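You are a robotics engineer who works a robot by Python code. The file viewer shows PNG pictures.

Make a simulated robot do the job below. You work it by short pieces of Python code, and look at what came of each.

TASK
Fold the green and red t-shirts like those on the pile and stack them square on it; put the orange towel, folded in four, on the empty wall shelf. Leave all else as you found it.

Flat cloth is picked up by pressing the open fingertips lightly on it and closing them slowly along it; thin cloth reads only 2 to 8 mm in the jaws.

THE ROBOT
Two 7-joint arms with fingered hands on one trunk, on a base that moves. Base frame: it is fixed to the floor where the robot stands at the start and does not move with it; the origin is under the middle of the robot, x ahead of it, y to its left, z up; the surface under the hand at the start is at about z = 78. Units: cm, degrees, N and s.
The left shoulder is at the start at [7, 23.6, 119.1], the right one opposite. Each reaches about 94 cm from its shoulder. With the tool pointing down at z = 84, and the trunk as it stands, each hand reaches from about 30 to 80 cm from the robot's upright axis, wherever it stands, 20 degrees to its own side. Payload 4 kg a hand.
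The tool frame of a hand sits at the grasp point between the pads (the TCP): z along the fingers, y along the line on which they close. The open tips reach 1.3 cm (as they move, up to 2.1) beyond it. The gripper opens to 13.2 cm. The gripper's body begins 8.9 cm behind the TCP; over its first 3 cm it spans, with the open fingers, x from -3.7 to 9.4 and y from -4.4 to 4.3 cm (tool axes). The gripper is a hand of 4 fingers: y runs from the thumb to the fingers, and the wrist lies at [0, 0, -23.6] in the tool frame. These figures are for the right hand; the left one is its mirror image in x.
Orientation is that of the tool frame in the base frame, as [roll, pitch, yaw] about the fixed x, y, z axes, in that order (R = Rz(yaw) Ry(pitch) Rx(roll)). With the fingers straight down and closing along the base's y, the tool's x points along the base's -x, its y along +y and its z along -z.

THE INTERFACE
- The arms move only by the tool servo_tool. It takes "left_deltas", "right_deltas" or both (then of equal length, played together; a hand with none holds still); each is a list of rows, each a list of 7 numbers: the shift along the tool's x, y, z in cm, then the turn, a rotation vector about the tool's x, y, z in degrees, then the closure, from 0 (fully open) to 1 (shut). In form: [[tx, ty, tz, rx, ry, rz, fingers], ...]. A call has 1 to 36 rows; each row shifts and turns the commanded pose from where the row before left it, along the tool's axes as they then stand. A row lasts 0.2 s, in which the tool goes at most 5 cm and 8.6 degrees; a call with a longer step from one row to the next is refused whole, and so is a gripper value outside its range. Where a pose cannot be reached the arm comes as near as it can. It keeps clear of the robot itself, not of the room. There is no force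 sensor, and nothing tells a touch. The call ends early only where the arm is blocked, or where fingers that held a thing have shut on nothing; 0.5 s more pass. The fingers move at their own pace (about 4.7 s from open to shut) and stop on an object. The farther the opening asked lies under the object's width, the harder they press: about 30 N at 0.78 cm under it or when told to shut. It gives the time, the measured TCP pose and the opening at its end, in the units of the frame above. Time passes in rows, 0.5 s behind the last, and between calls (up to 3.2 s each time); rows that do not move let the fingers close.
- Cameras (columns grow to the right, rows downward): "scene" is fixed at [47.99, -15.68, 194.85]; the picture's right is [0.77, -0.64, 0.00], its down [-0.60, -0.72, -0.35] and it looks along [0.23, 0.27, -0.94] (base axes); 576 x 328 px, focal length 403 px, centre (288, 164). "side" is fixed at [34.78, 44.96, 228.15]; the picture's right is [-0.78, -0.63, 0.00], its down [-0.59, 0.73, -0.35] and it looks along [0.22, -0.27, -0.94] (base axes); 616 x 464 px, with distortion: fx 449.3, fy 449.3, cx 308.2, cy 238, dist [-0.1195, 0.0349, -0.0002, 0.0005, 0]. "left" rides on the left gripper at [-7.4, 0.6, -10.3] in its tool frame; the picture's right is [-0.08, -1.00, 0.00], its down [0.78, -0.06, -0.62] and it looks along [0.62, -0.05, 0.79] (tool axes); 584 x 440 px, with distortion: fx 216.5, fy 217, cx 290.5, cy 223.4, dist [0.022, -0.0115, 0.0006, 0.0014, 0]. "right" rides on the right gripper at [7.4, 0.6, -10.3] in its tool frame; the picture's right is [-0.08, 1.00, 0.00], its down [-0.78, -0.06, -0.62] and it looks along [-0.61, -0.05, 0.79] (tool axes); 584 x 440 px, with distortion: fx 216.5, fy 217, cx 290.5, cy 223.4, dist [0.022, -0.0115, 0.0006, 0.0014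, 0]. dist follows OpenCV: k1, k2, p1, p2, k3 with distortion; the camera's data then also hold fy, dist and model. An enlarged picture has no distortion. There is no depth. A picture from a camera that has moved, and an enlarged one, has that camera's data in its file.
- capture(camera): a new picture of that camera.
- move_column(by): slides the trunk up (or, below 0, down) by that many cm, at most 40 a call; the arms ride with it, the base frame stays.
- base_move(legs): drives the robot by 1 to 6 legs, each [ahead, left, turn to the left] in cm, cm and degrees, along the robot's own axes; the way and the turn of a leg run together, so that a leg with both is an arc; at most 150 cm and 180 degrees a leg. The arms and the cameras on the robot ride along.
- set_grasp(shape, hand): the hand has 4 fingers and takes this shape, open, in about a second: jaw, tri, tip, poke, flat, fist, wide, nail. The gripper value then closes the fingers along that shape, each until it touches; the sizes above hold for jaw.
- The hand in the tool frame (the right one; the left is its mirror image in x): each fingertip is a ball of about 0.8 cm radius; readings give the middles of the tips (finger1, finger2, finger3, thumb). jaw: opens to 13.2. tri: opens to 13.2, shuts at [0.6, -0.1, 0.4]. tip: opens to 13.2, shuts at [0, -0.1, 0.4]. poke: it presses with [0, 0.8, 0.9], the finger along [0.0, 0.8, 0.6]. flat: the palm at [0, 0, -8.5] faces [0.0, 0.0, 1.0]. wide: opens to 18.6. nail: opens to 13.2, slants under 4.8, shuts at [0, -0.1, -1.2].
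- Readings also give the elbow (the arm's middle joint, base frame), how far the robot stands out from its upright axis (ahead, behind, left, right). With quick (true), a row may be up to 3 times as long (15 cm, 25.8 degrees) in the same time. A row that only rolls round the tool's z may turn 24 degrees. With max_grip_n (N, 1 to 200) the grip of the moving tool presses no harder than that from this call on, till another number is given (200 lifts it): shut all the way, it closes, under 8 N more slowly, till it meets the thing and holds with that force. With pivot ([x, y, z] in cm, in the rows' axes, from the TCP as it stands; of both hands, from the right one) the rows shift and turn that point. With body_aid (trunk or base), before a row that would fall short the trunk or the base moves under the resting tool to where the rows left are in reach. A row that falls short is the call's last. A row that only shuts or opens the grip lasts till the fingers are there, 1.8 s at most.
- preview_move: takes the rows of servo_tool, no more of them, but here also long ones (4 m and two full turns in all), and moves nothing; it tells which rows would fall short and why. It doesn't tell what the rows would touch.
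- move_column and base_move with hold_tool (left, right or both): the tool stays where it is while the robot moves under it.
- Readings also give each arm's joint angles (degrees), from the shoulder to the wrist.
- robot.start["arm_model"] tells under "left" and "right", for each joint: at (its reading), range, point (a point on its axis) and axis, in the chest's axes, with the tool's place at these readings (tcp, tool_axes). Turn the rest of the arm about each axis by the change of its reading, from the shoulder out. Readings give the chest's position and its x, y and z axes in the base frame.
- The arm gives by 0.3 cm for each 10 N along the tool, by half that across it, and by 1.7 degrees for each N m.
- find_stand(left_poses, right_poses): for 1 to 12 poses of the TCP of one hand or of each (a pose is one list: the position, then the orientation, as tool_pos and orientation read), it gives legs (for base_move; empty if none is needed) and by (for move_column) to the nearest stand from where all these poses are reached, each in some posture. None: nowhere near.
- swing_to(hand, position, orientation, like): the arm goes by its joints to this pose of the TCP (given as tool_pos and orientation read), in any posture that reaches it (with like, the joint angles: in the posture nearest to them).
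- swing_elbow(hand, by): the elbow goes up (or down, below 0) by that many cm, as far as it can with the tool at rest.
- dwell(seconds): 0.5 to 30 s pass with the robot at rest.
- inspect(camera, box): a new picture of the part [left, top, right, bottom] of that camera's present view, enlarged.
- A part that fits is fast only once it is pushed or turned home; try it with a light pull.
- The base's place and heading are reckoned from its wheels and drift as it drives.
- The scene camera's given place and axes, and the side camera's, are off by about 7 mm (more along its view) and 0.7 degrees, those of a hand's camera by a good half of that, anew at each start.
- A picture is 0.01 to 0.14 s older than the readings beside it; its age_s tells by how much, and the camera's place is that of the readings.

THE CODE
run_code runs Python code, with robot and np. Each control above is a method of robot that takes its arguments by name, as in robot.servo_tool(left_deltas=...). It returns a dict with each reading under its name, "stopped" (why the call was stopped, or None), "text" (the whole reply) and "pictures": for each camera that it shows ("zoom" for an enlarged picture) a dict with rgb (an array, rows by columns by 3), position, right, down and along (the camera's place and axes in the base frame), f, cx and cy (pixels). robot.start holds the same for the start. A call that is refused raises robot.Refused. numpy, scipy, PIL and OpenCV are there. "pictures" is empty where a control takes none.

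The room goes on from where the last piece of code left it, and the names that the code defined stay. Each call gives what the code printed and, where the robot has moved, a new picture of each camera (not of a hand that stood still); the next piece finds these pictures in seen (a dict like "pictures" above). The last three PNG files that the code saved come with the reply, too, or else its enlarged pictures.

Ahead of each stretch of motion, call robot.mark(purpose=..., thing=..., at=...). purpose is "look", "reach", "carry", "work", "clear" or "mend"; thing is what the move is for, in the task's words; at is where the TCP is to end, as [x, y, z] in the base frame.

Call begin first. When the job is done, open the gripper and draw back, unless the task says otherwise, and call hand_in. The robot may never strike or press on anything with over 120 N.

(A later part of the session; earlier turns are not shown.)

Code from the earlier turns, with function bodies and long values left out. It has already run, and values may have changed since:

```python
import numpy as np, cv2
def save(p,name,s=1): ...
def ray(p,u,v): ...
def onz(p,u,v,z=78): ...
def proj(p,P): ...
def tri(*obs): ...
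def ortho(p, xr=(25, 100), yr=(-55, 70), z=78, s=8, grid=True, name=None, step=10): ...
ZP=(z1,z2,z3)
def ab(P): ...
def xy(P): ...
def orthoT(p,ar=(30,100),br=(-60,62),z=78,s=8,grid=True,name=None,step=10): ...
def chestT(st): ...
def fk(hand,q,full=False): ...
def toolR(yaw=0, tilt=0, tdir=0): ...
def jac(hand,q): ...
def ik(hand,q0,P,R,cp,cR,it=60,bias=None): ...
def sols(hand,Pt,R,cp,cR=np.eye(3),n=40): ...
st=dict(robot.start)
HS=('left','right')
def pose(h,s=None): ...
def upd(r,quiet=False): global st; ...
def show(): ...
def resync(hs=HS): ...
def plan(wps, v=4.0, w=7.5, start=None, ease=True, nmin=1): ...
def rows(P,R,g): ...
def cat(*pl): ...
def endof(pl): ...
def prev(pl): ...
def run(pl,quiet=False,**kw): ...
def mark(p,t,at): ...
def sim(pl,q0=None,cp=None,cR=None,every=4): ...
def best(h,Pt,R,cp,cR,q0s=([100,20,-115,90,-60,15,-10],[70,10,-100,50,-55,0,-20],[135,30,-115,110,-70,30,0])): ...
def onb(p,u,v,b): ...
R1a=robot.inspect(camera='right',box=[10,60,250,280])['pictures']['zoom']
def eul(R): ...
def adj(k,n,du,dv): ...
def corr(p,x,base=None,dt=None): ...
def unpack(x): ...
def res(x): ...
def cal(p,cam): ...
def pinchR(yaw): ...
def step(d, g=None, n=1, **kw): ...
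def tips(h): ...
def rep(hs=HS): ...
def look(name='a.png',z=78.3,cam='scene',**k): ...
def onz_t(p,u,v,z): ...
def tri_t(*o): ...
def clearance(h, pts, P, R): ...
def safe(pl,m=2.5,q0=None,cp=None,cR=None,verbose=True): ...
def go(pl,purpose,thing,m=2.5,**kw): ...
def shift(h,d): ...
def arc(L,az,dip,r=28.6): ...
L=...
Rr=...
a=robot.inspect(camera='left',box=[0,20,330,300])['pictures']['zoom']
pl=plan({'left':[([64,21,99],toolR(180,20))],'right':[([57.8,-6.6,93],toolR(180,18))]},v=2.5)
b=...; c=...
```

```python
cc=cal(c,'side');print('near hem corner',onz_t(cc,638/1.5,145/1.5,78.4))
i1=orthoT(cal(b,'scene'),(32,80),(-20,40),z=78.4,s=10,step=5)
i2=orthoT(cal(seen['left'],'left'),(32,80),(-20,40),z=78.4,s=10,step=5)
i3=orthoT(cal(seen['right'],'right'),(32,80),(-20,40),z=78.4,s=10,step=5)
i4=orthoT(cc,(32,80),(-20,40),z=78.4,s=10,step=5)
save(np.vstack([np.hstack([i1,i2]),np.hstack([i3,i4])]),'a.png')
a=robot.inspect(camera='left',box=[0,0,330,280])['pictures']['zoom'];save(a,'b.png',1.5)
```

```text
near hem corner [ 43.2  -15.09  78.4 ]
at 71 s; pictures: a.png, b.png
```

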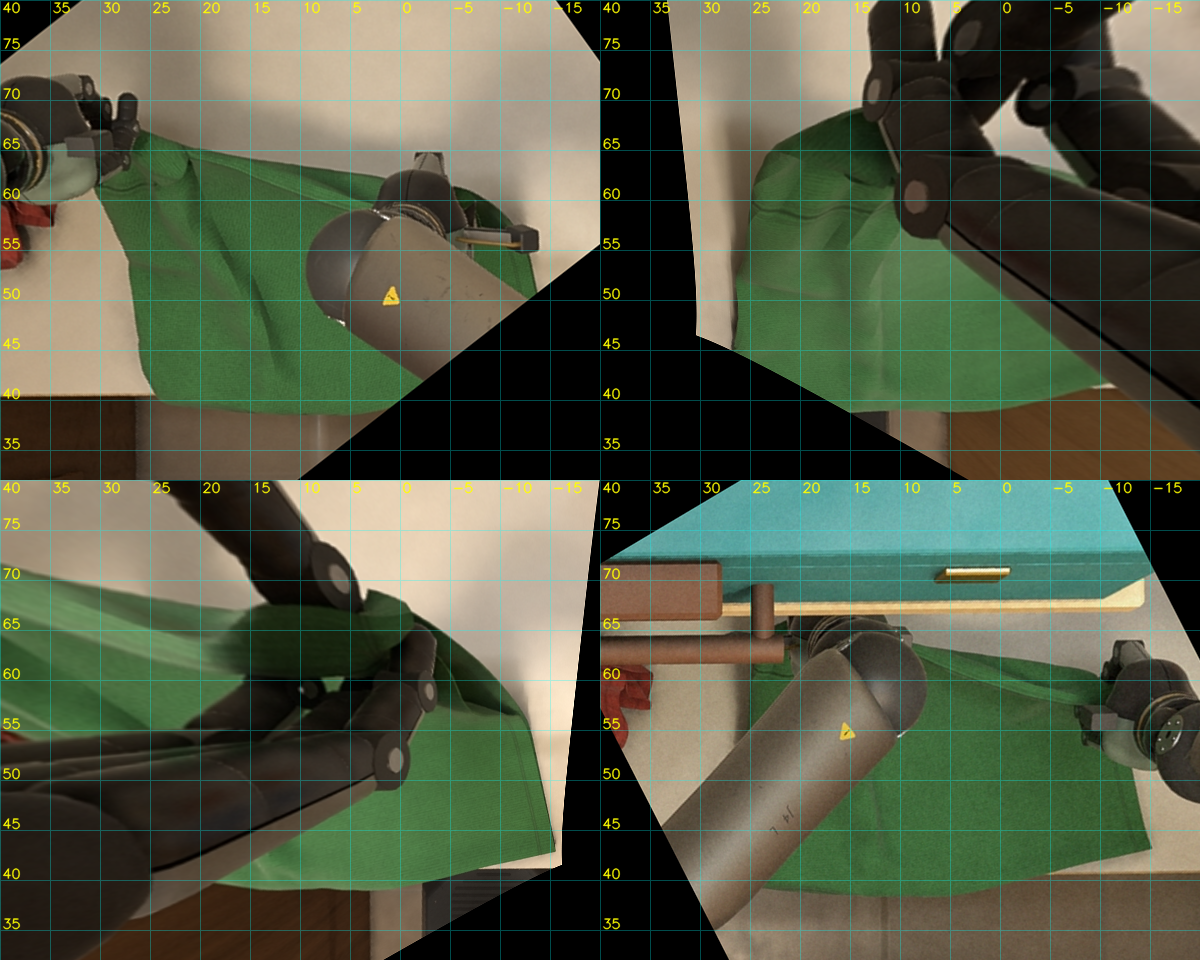

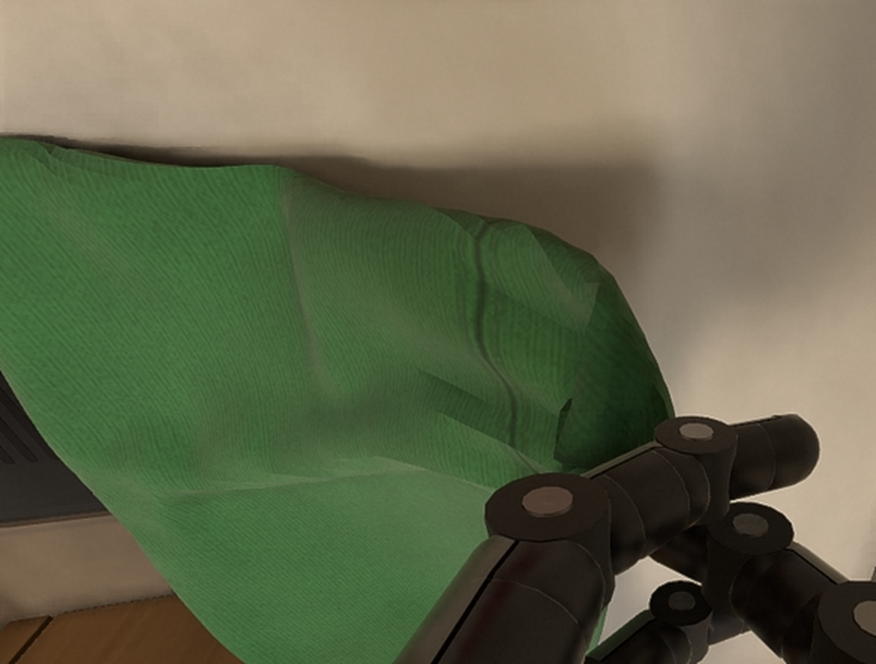

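```python
L=[([50,18,116],toolR(180,10)),([38,17,121],toolR(180,3)),([35,17,108],toolR(180,0)),([35.5,17,90.5],toolR(180,0))]
Rr=[([48,-9.4,108],toolR(180,10)),([38,-10.3,112.5],toolR(180,3)),([35,-10.3,99.5],toolR(180,0)),([35.5,-10.3,82],toolR(180,0))]
pl=plan({'left':L,'right':Rr},v=3)
print(np.linalg.norm(pl['left'][0]-pl['right'][0],axis=1).max())
if go(pl,'mend','green t-shirt'):
    b=robot.inspect(camera='scene',box=[80,160,280,328])['pictures']['zoom'];save(b,'a.png',1.6)
```

```text
28.917122955093582
left least room 9.6 highshelf row 8 ikerr 0.0 elbow b 39..45 end q [  86.   31. -118.  114.  -63.  -15.  -10.] el [ 33.  42. 135.]
right least room 8.5 table row 24 ikerr 0.0 elbow b -38..-29 end q [  78.   26. -123.  102.  -54.  -19.  -16.] el [ 34. -33. 130.]
24 rows: every row is in reach
left P [35.47 16.68 90.46] cmd [35.5 17.  90.5] z [ 0.    0.01 -1.  ] y [-1.    0.01  0.  ] w 0.0 q [  93.   27. -127.  115.  -57.  -12.   -7.] el [ 34.  40. 138.]
right P [ 35.47 -10.44  81.83] cmd [ 35.5 -10.3  82. ] z [ 0.  0. -1.] y [-1. -0. -0.] w 0.0 q [  79.   26. -125.  103.  -53.  -18.  -16.] el [ 34. -33. 130.]
t 76.2 chest [-4.97, 1.87, 138.06] base [-5.37, 1.99, 11.9] out [49.0, 29.0, 45.0, 44.0]
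at 76 s; pictures: scene, right, left, side, a.png
```

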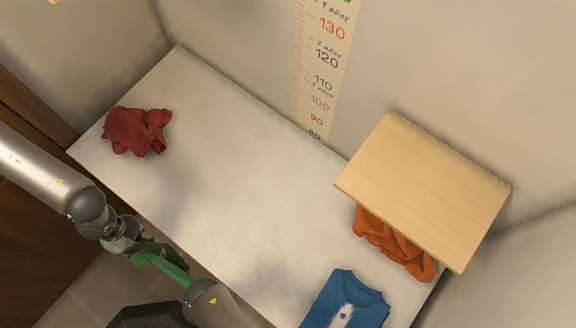

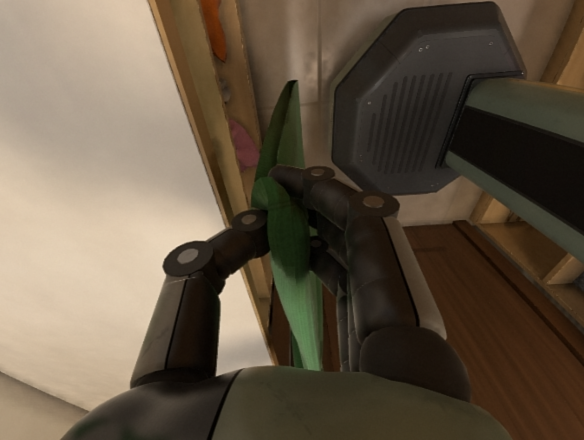

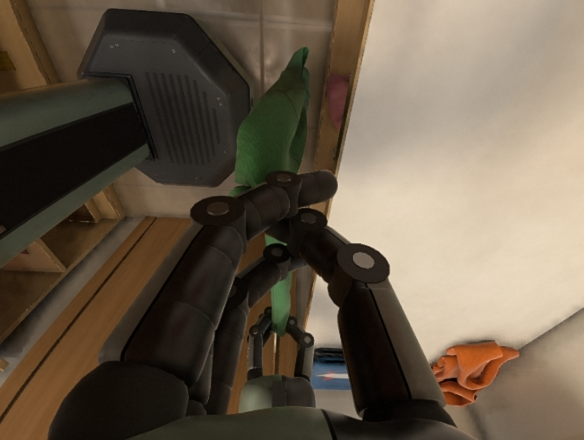

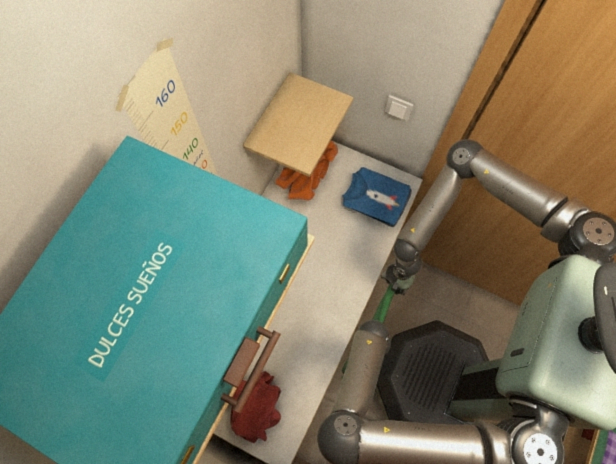

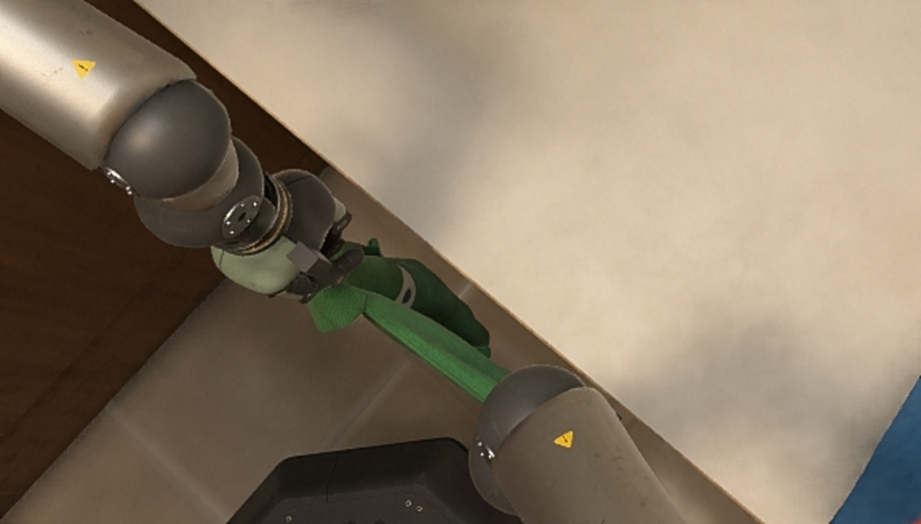

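```python
L=[([38.5,17,89.5],toolR(195,0)),([43.5,16.5,86],toolR(200,0)),([48,16,82],toolR(200,5)),([62,15.5,81.5],toolR(190,15))]
Rr=[([36.5,-10.3,81.5],toolR(180,0)),([38,-10.6,81.3],toolR(180,0)),([39.5,-11,81.2],toolR(180,0)),([53,-11.6,81.2],toolR(180,10))]
pl=plan({'left':L,'right':Rr},v=2,w=5)
print(np.linalg.norm(pl['left'][0]-pl['right'][0],axis=1).max())
if go(pl,'work','green t-shirt'):
    b=robot.inspect(camera='scene',box=[110,130,280,290])['pictures']['zoom']
    i1=orthoT(cal(b,'scene'),(32,72),(-20,40),z=78.4,s=10,step=5)
    i2=orthoT(cal(robot.capture(camera='left')['pictures']['left'],'left'),(32,72),(-20,40),z=78.4,s=10,step=5)
    save(np.hstack([i1,i2]),'a.png')
```

```text
28.832842399385797
left least room 6.7 table row 18 ikerr 0.0 elbow b 28..40 end q [  79.    7. -131.   54.  -40.    1.  -23.] el [ 36.  28. 129.]
right least room 6.6 table row 18 ikerr 0.0 elbow b -33..-29 end q [  79.   19. -125.   75.  -46.   -9.  -31.] el [ 35. -29. 130.]
18 rows: every row is in reach
left P [61.95 15.25 81.55] cmd [62.  15.5 81.5] z [ 0.26  0.   -0.96] y [-0.95 -0.17 -0.26] w 0.0 q [  77.    9. -123.   54.  -44.   -4.  -28.] el [ 35.  30. 128.]
right P [ 52.98 -11.77  81.01] cmd [ 53.  -11.6  81.2] z [ 0.18  0.   -0.98] y [-0.98 -0.   -0.18] w 0.0 q [  79.   20. -124.   76.  -45.  -10.  -32.] el [ 35. -30. 130.]
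t 81.2 chest [-4.92, 1.88, 138.02] base [-5.37, 1.99, 11.9] out [70.0, 29.0, 35.0, 41.0]
at 82 s; pictures: scene, right, left, side, a.png
```

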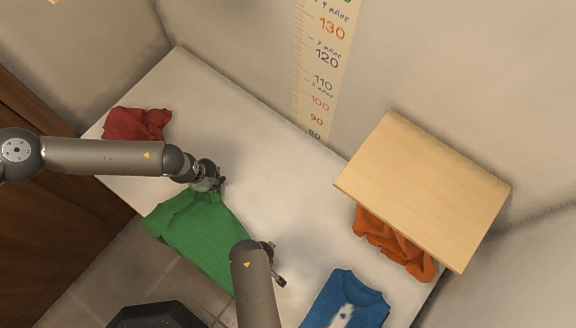

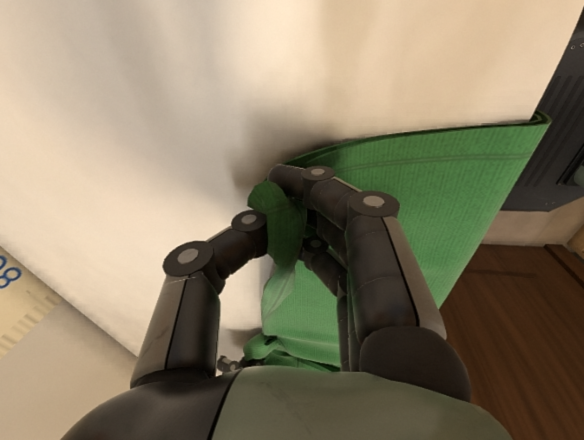

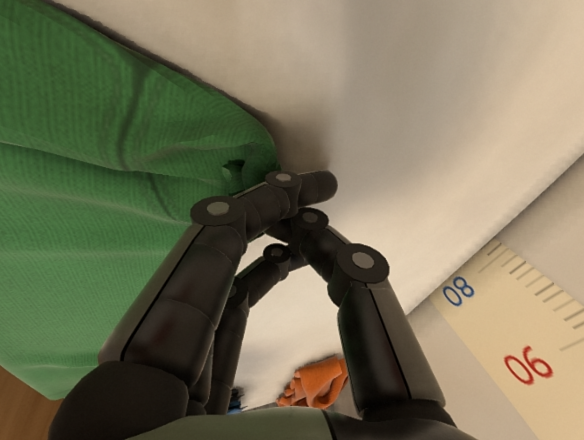

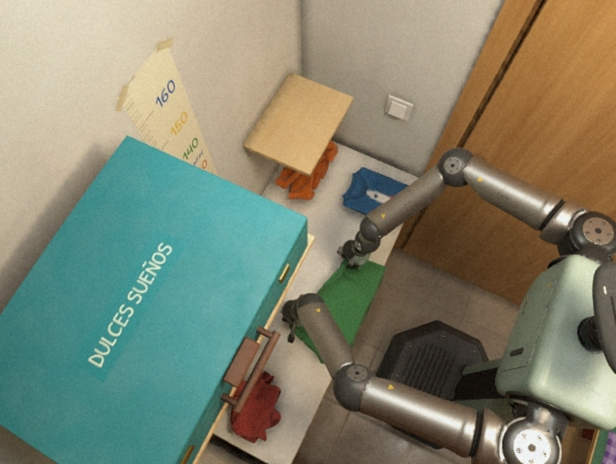

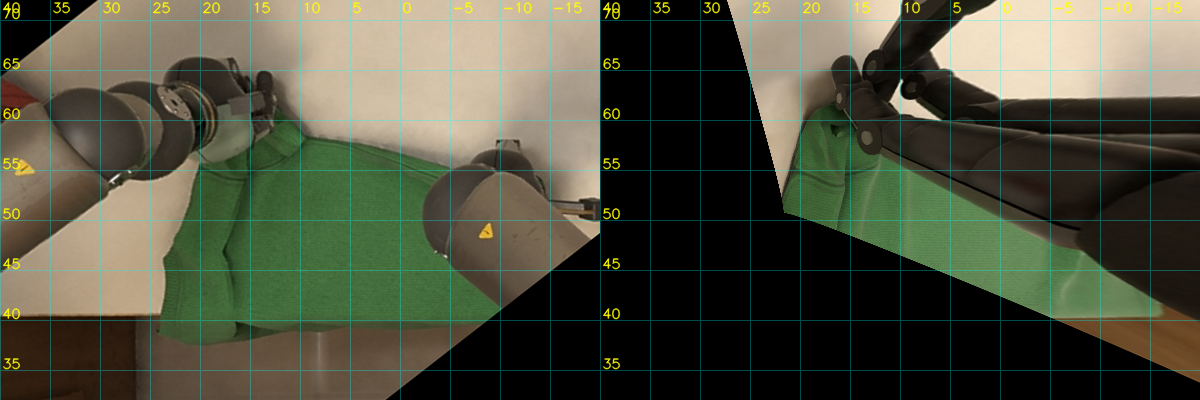

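```python
pl=plan({'left':[([75,14.5,81.5],toolR(180,30))],'right':[([66.5,-12.8,81.2],toolR(180,30))]},v=2.5)
if go(pl,'work','green t-shirt',quiet=True):
    mark('work','green t-shirt',[85,14.5,81.5])
    upd(robot.base_move(legs=[[10,0,0]]));resync()
    p=look()
    b=robot.inspect(camera='scene',box=[130,110,330,290])['pictures']['zoom'];save(b,'b.png',1.6)
    c=robot.inspect(camera='side',box=[260,220,410,390])['pictures']['zoom'];save(c,'c.png',1.5)
```

```text
left least room 5.9 table row 7 ikerr 1.7 elbow b 18..29 end q [  69.   -6. -147.   19.  -24.   12.  -28.] el [ 31.  18. 120.]
right least room 5.6 table row 7 ikerr 0.0 elbow b -29..-27 end q [  75.   14. -127.   57.  -29.  -16.  -40.] el [ 35. -27. 127.]
7 rows: left hand would fall short: row 6, 7 (row 6: joint 3 at its end (1 is at the shoulder); short by 2.1 cm and 3.0 degrees; the last pose is in reach with the trunk moved by -15.0 cm; with body_aid the robot looks for a place from which the rows are in reach)
NOT RUN
at 82 s; pictures: scene, side
```

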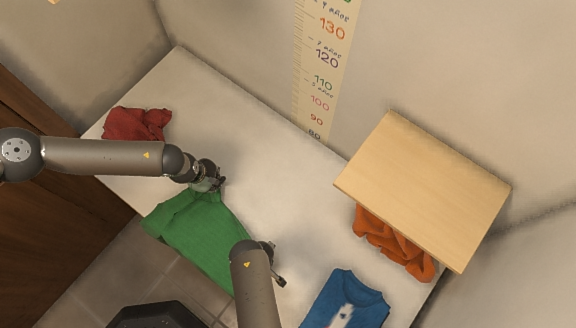

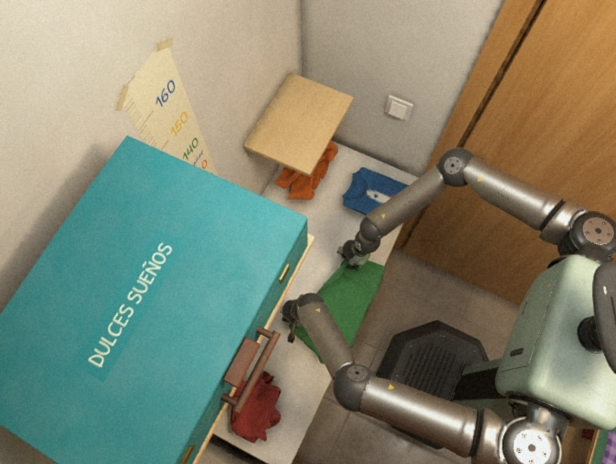

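```python
mark('work','green t-shirt',[85,14.5,81.8])
upd(robot.base_move(legs=[[11,0,0]]),True);resync()
pl=plan({'left':[([85,14.5,81.8],toolR(180,42))],'right':[([76.5,-12.8,81.5],toolR(180,35))]},v=2.5)
if go(pl,'work','green t-shirt'):
    p=look()
    b=robot.inspect(camera='scene',box=[130,110,330,290])['pictures']['zoom'];save(b,'b.png',1.6)
    c=robot.inspect(camera='side',box=[260,220,410,390])['pictures']['zoom'];save(c,'c.png',1.5)
```

```text
left least room 5.2 table row 6 ikerr 0.0 elbow b 25..29 end q [  69.    1. -132.   35.  -19.  -14.  -40.] el [ 45.  25. 124.]
right least room 5.6 table row 6 ikerr 0.0 elbow b -30..-29 end q [  76.   18. -129.   66.  -24.  -25.  -39.] el [ 46. -29. 128.]
6 rows: every row is in reach
left P [84.96 14.51 81.87] cmd [85.  14.5 81.8] z [ 0.67  0.   -0.74] y [-0.74 -0.   -0.67] w 0.0 q [  68.    4. -125.   37.  -20.  -18.  -46.] el [ 45.  26. 123.]
right P [ 76.44 -12.89  81.61] cmd [ 76.5 -12.8  81.5] z [ 0.58  0.   -0.82] y [-0.82  0.   -0.58] w 0.0 q [  75.   20. -125.   67.  -24.  -27.  -43.] el [ 45. -30. 127.]
t 86.8 chest [6.06, 4.34, 138.01] base [5.57, 4.4, 12.2] out [80.0, 29.0, 32.0, 41.0]
at 87 s; pictures: scene, right, left, side, a.png, b.png, c.png
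```

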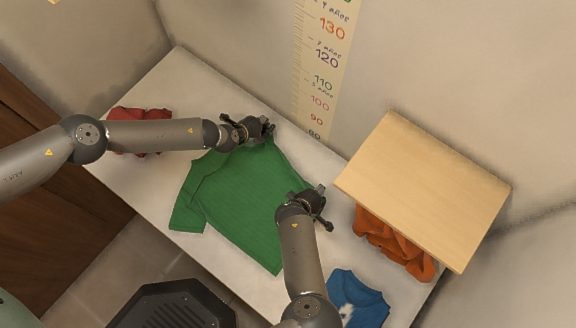

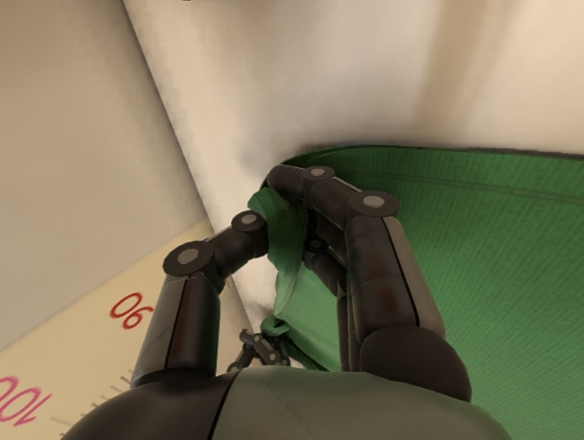

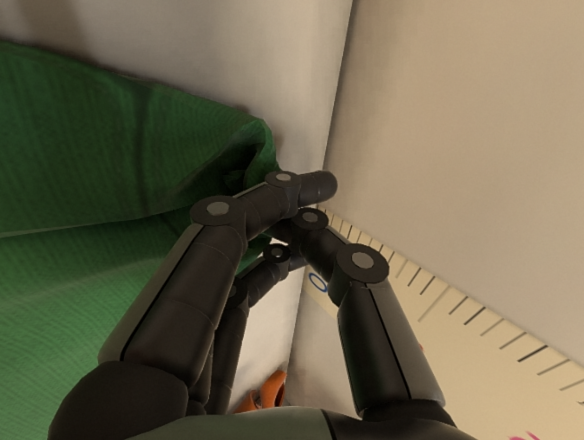

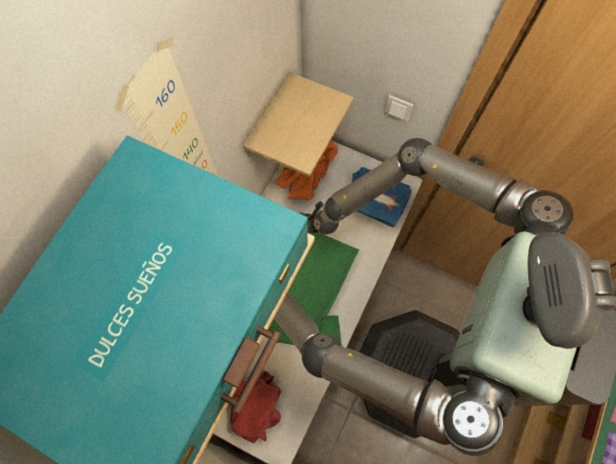

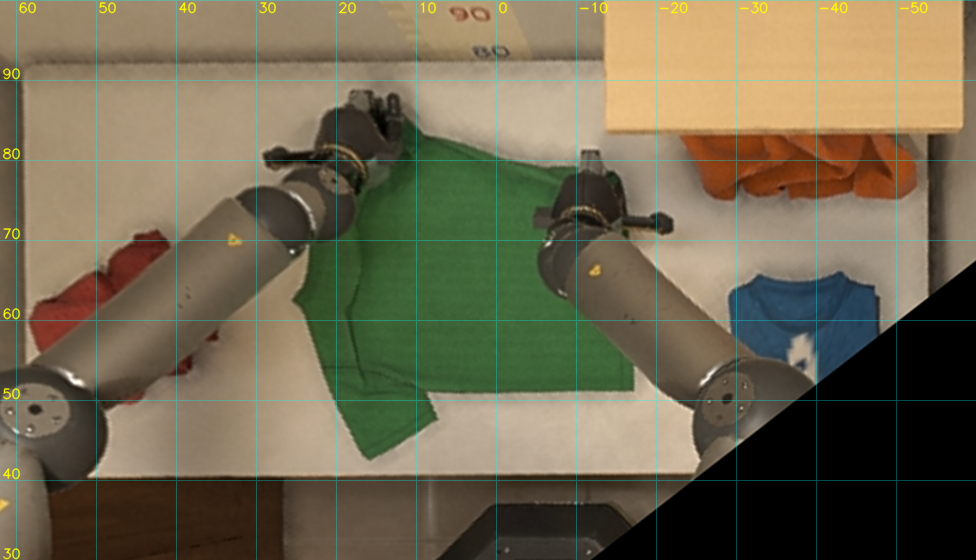

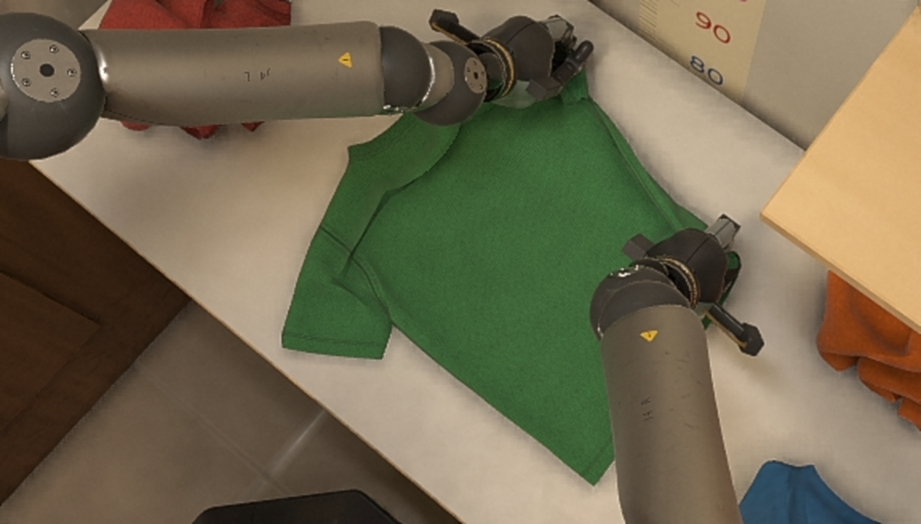

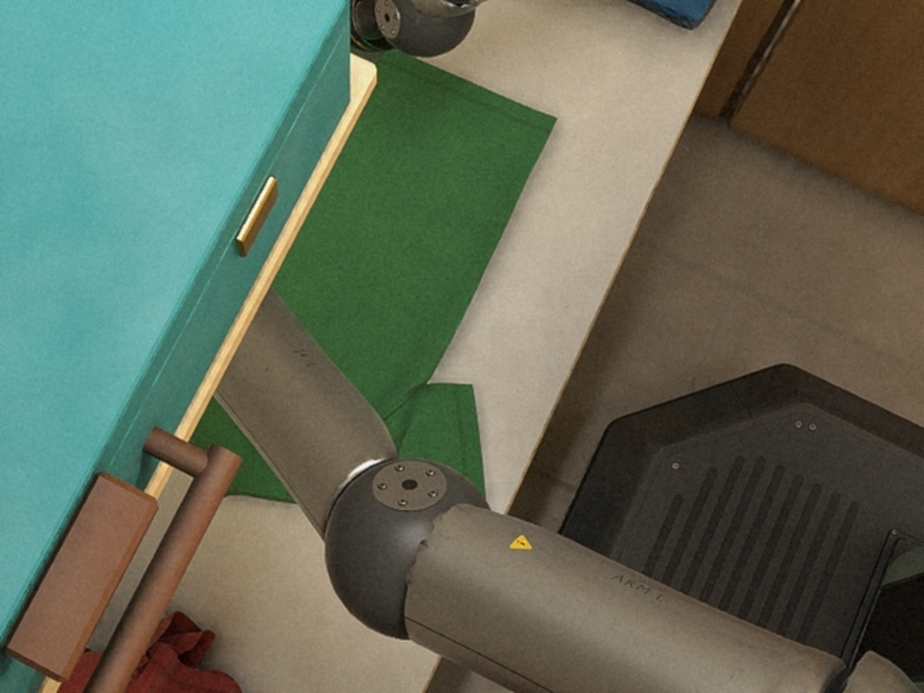

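```python
L=[([82,14.8,87.5],toolR(180,42)),([75.5,15,89.5],toolR(180,42)),([69.5,15.2,86.5],toolR(180,42)),([65.8,15.3,82],toolR(180,42))]
Rr=[([76.6,-12.9,82.6],toolR(180,37)),([75.8,-13,83],toolR(180,39)),([74.3,-13.1,82.6],toolR(180,41)),([73.2,-13.2,81.8],toolR(180,42))]
pl=plan({'left':L,'right':Rr},v=2)
if go(pl,'work','green t-shirt'):
    b=robot.inspect(camera='scene',box=[140,100,350,290])['pictures']['zoom'];save(b,'b.png',1.6)
    orthoT(cal(b,'scene'),(38,92),(-25,35),z=78.6,s=15,name='a.png',step=5)
```

```text
left least room 5.4 table row 14 ikerr 0.0 elbow b 27..38 end q [  75.   22. -132.   90.  -18.  -51.  -37.] el [ 45.  37. 127.]
right least room 5.2 table row 14 ikerr 0.0 elbow b -32..-29 end q [  74.   23. -130.   77.  -15.  -39.  -43.] el [ 45. -32. 127.]
14 rows: every row is in reach
left P [65.7  15.26 82.15] cmd [65.8 15.3 82. ] z [ 0.67 -0.   -0.74] y [-0.74  0.   -0.67] w 0.0 q [  73.   24. -128.   90.  -18.  -52.  -40.] el [ 44.  38. 127.]
right P [ 73.16 -13.27  81.92] cmd [ 73.2 -13.2  81.8] z [ 0.67  0.   -0.74] y [-0.74  0.   -0.67] w 0.0 q [  73.   25. -126.   78.  -14.  -40.  -47.] el [ 44. -33. 127.]
t 90.7 chest [5.99, 4.34, 138.05] base [5.57, 4.4, 12.2] out [69.0, 29.0, 43.0, 44.0]
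at 91 s; pictures: scene, right, left, side, b.png, a.png
```

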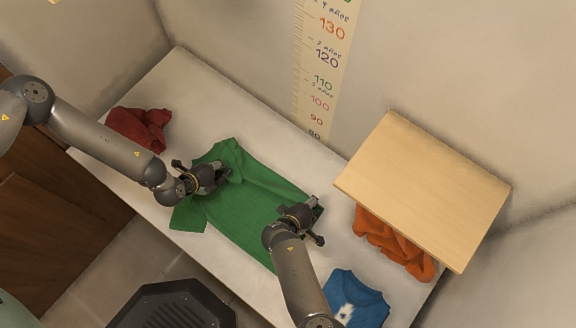

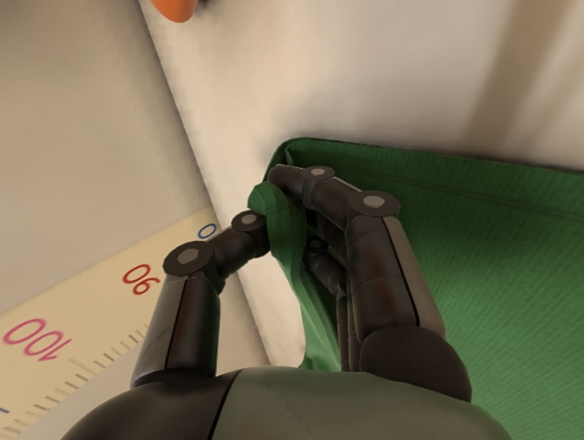

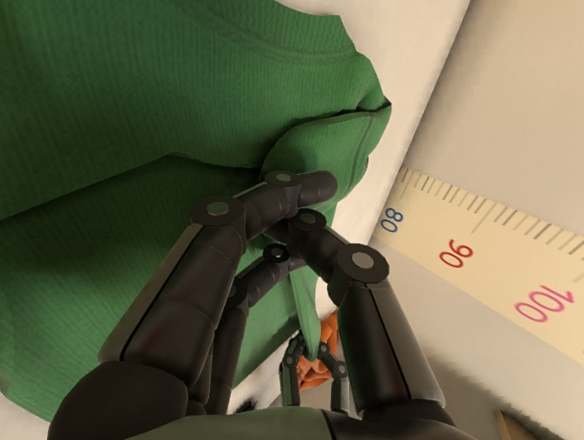

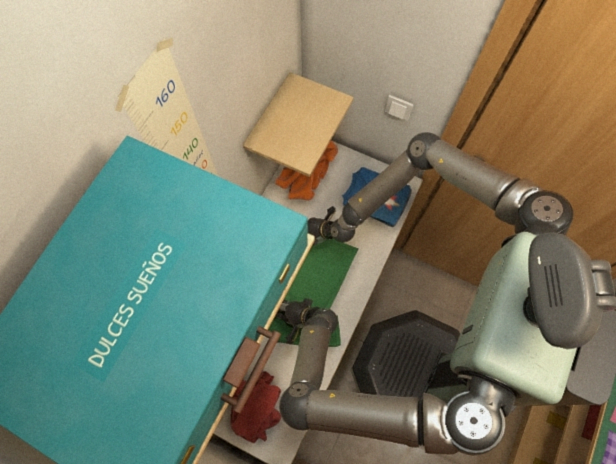

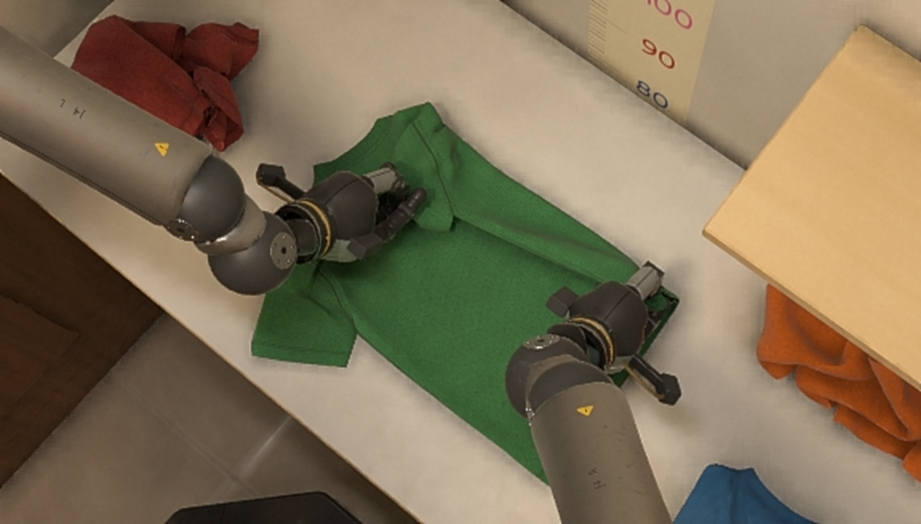

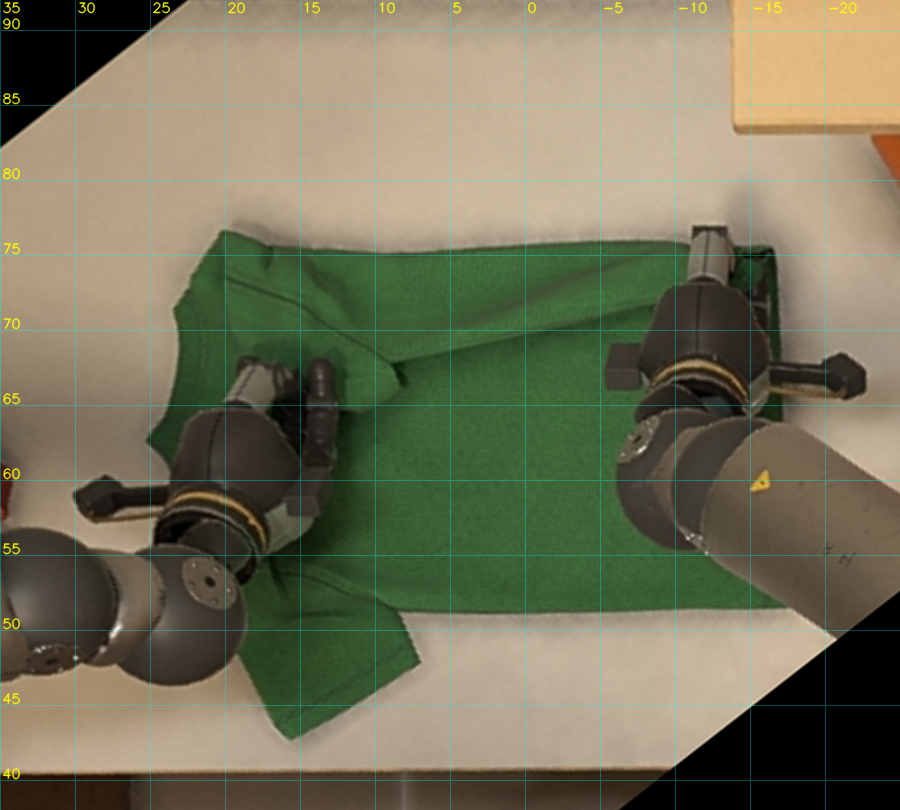

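```python
mark('clear','green t-shirt',[50,15,91])
G=1-3.6/13.2
step({'left':[0,0,0],'right':[0,0,0]},g=G,n=6)
L=[([61.5,15.3,83.5],toolR(180,42),G),([54,15,89],toolR(180,20),G),([47,14.6,88],pinchR(180),G)]
Rr=[([69,-13.2,83.5],toolR(180,42),G),([61.5,-13.5,89],toolR(180,20),G),([54.5,-13.8,88],pinchR(180),G)]
pl=plan({'left':L,'right':Rr},v=2.5)
if go(pl,'reach','green t-shirt'):
    b=robot.inspect(camera='scene',box=[140,100,350,290])['pictures']['zoom'];save(b,'b.png',1.6)
    orthoT(cal(b,'scene'),(38,92),(-25,35),z=78.6,s=15,name='a.png',step=5)
```

```text
left least room 5.8 table row 1 ikerr 0.0 elbow b 38..43 end q [  72.   30. -103.  106.  -73.  -19.  -16.] el [ 43.  41. 128.]
right least room 5.6 table row 1 ikerr 0.0 elbow b -38..-33 end q [  80.   32. -111.   95.  -66.   -9.  -28.] el [ 44. -36. 132.]
10 rows: every row is in reach
left P [46.87 14.52 88.16] cmd [47.  14.6 88. ] z [-0.03 -0.   -1.  ] y [-1.   -0.    0.03] w 3.52 q [  74.   29. -104.  107.  -73.  -18.  -14.] el [ 43.  41. 128.]
right P [ 54.44 -13.91  88.13] cmd [ 54.5 -13.8  88. ] z [-0.03  0.   -1.  ] y [-1.    0.    0.03] w 3.56 q [  81.   32. -112.   96.  -65.   -9.  -27.] el [ 44. -37. 132.]
t 96.7 chest [5.98, 4.33, 138.01] base [5.57, 4.4, 12.2] out [56.0, 29.0, 45.0, 48.0]
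at 97 s; pictures: scene, right, left, side, b.png, a.png
```

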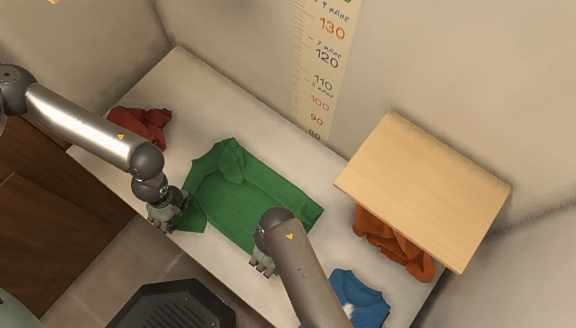

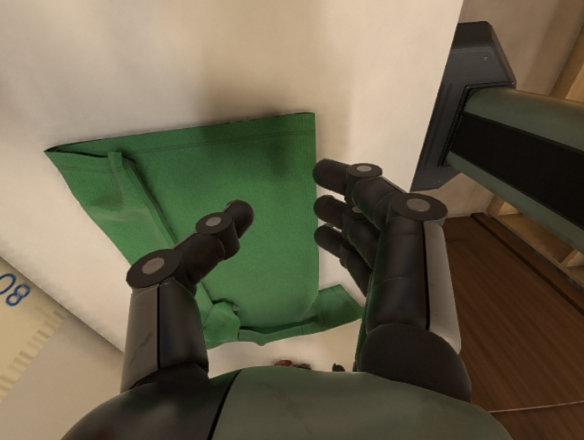

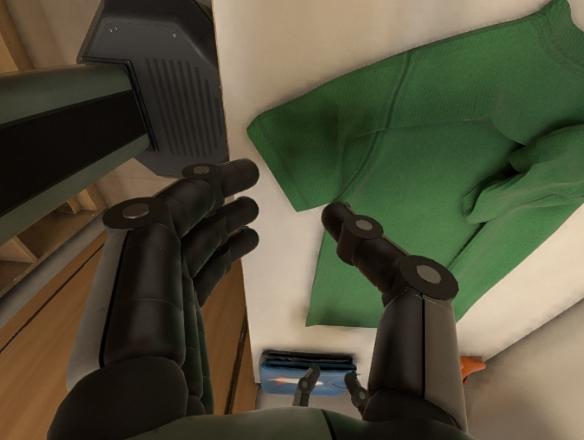

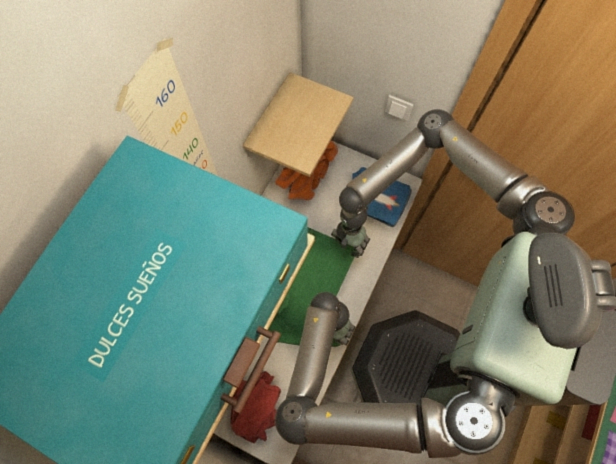

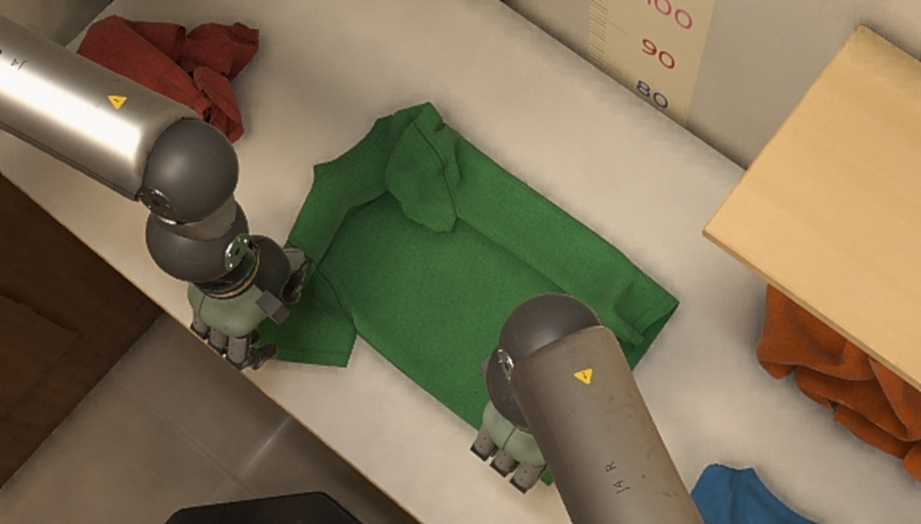

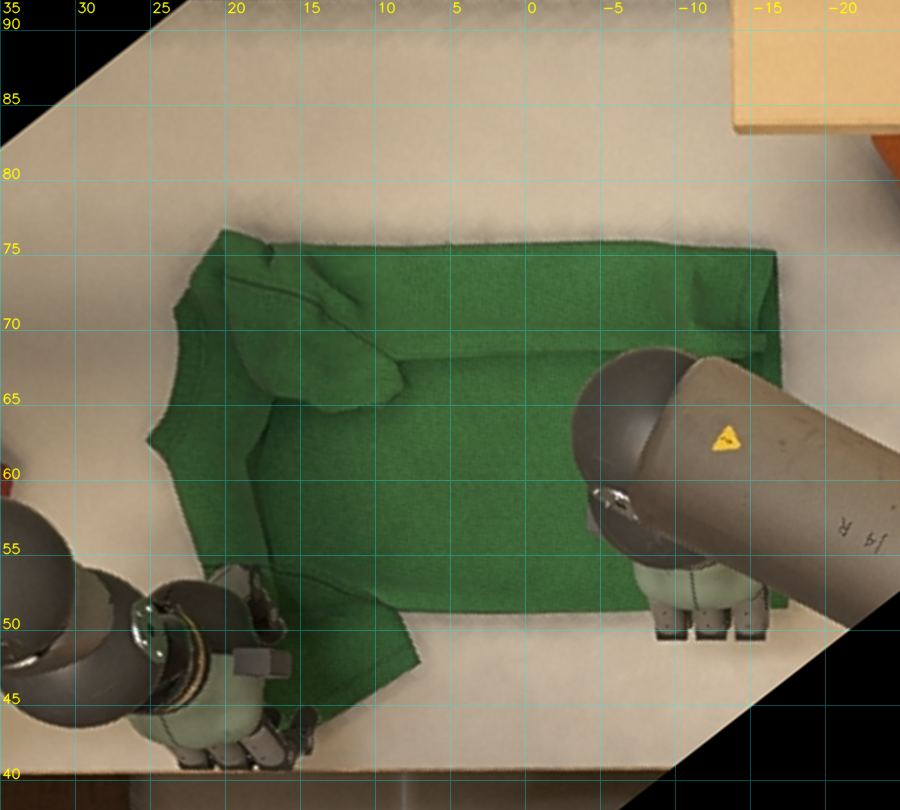

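```python
pc=cal(robot.inspect(camera='scene',box=[285,255,405,328])['pictures']['zoom'],'scene')
pd=cal(robot.inspect(camera='side',box=[335,160,420,232])['pictures']['zoom'],'side')
pr=cal(R1a,'right');pr0=cal(ZP[0],'right')
rowsI=[]
for z in (80.5,81.5):
    rowsI.append(np.hstack([orthoT(p,(40,70),(-52,-26),z=z,s=12,step=5) for p in (pc,pd,pr,pr0)]))
save(np.vstack(rowsI),'a.png')
a=robot.inspect(camera='left',box=[250,335,370,410])['pictures']['zoom'];save(a,'b.png',1.5)
```

```text
at 97 s; pictures: a.png, b.png
```

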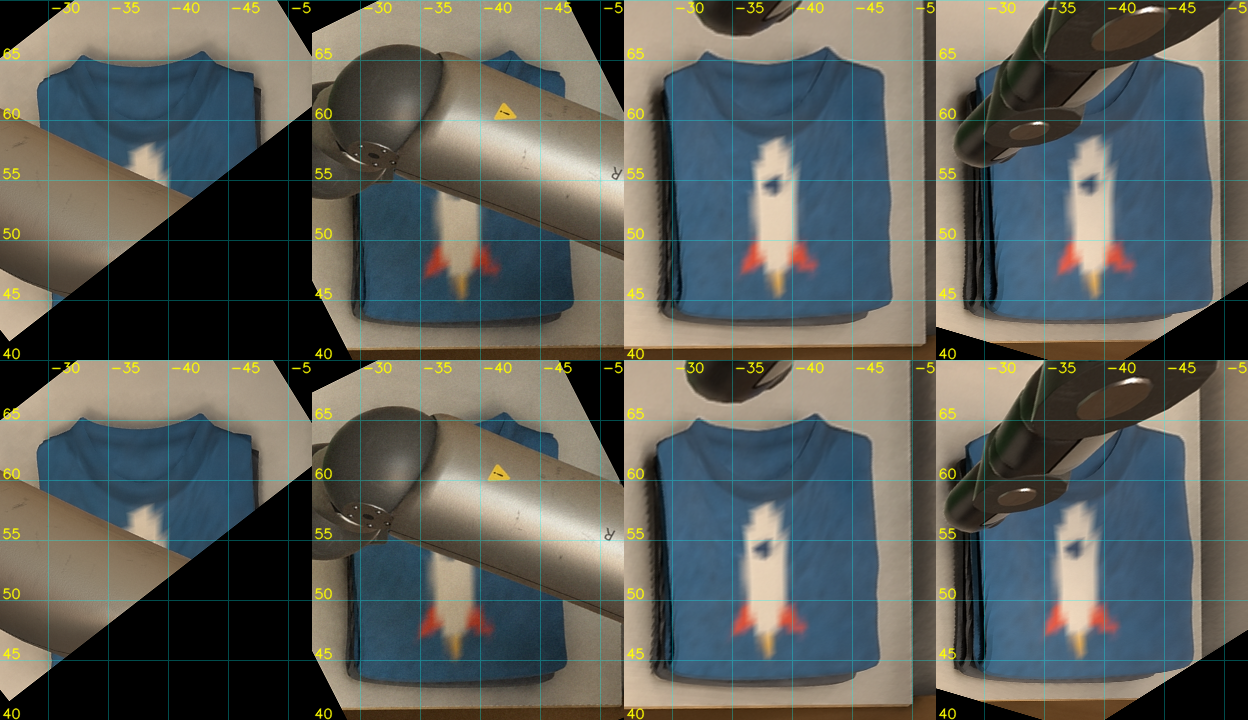

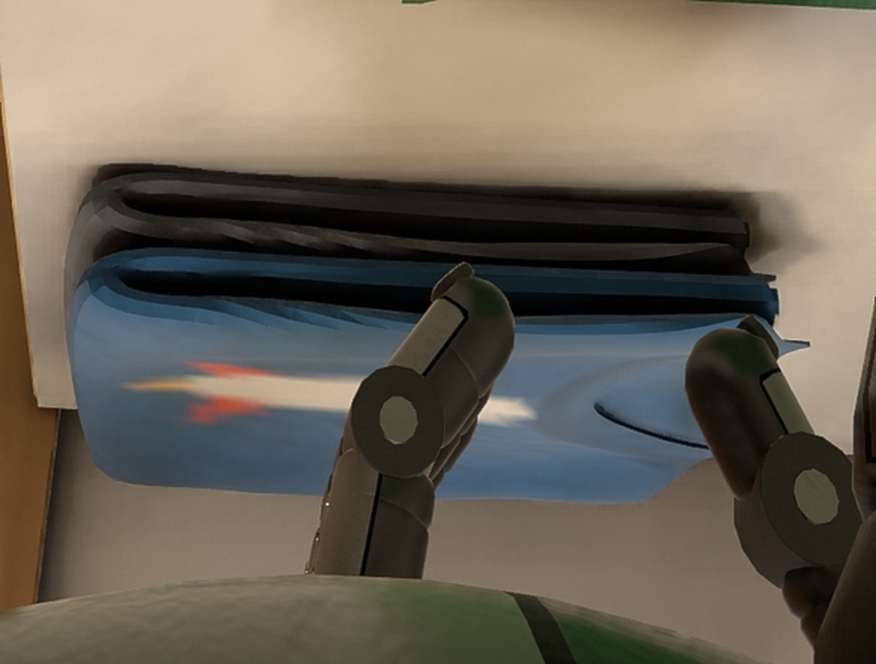

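```python
mark('reach','green t-shirt',[46.6,14.3,79.5])
upd(robot.move_column(by=-6),True);resync()
G=1-2.9/13.2
pl=plan({'left':[([46.6,14.3,80.2],toolR(180,1.5,180),G),([46.6,14.3,79.35],None,G)],'right':[([54.3,-13.9,80.2],toolR(180,1.5,180),G),([54.3,-13.9,79.35],None,G)]},v=.7)
if go(pl,'reach','green t-shirt',quiet=True):
    rep();a0=robot.capture(camera='right')['pictures']['right'];a1=robot.capture(camera='left')['pictures']['left']
    mark('work','green t-shirt',[48,14.3,79.4])
    step({'left':[1.3,0,0],'right':[1.3,0,0]},g=1.0,n=7,max_grip_n=12);rep()
    for h in HS: print(st[h+'_fingertips'])
    a=robot.inspect(camera='left',box=[170,120,400,300])['pictures']['zoom'];b=robot.inspect(camera='right',box=[180,120,410,300])['pictures']['zoom']
    save(np.vstack([np.hstack([a1['rgb'],a0['rgb']]),np.hstack([a['rgb'],b['rgb']])]),'a.png')
```

```text
left least room 4.8 table row 6 ikerr 0.0 elbow b 40..41 end q [  71.   28. -106.  103.  -69.  -20.  -17.] el [ 43.  40. 121.]
right least room 4.8 table row 6 ikerr 0.0 elbow b -36..-36 end q [  79.   31. -114.   92.  -62.  -10.  -29.] el [ 44. -36. 125.]
6 rows: every row is in reach
left [46.64 14.31 79.5 ] cmd [46.6  14.3  79.35] ori [178.5, 0.2, -78.5] w 2.97 tipz [0.51 0.56 0.51 0.31] chest 132.07
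right [ 54.29 -13.82  79.59] cmd [ 54.3  -13.9   79.35] ori [178.5, 0.0, -78.3] w 2.85 tipz [0.55 0.61 0.48 0.33] chest 132.07
left [47.93 14.3  79.39] cmd [47.9  14.3  79.35] ori [178.4, 0.2, -78.4] w 0.83 tipz [0.25 0.36 0.33 0.01] chest 132.05
right [ 55.53 -13.82  79.42] cmd [ 55.6  -13.9   79.35] ori [178.1, 0.1, -78.2] w 0.83 tipz [ 0.41  0.32  0.48 -0.02] chest 132.05
[[-2.28, 0.7, 0.25], [0.01, 1.11, 0.36], [2.34, 0.63, 0.33], [-0.1, -0.6, 0.01]]
[[2.29, 0.74, 0.41], [0.02, 1.24, 0.32], [-2.36, 0.9, 0.48], [0.03, -0.59, -0.02]]
at 102 s; pictures: scene, right, left, side, a.png
```

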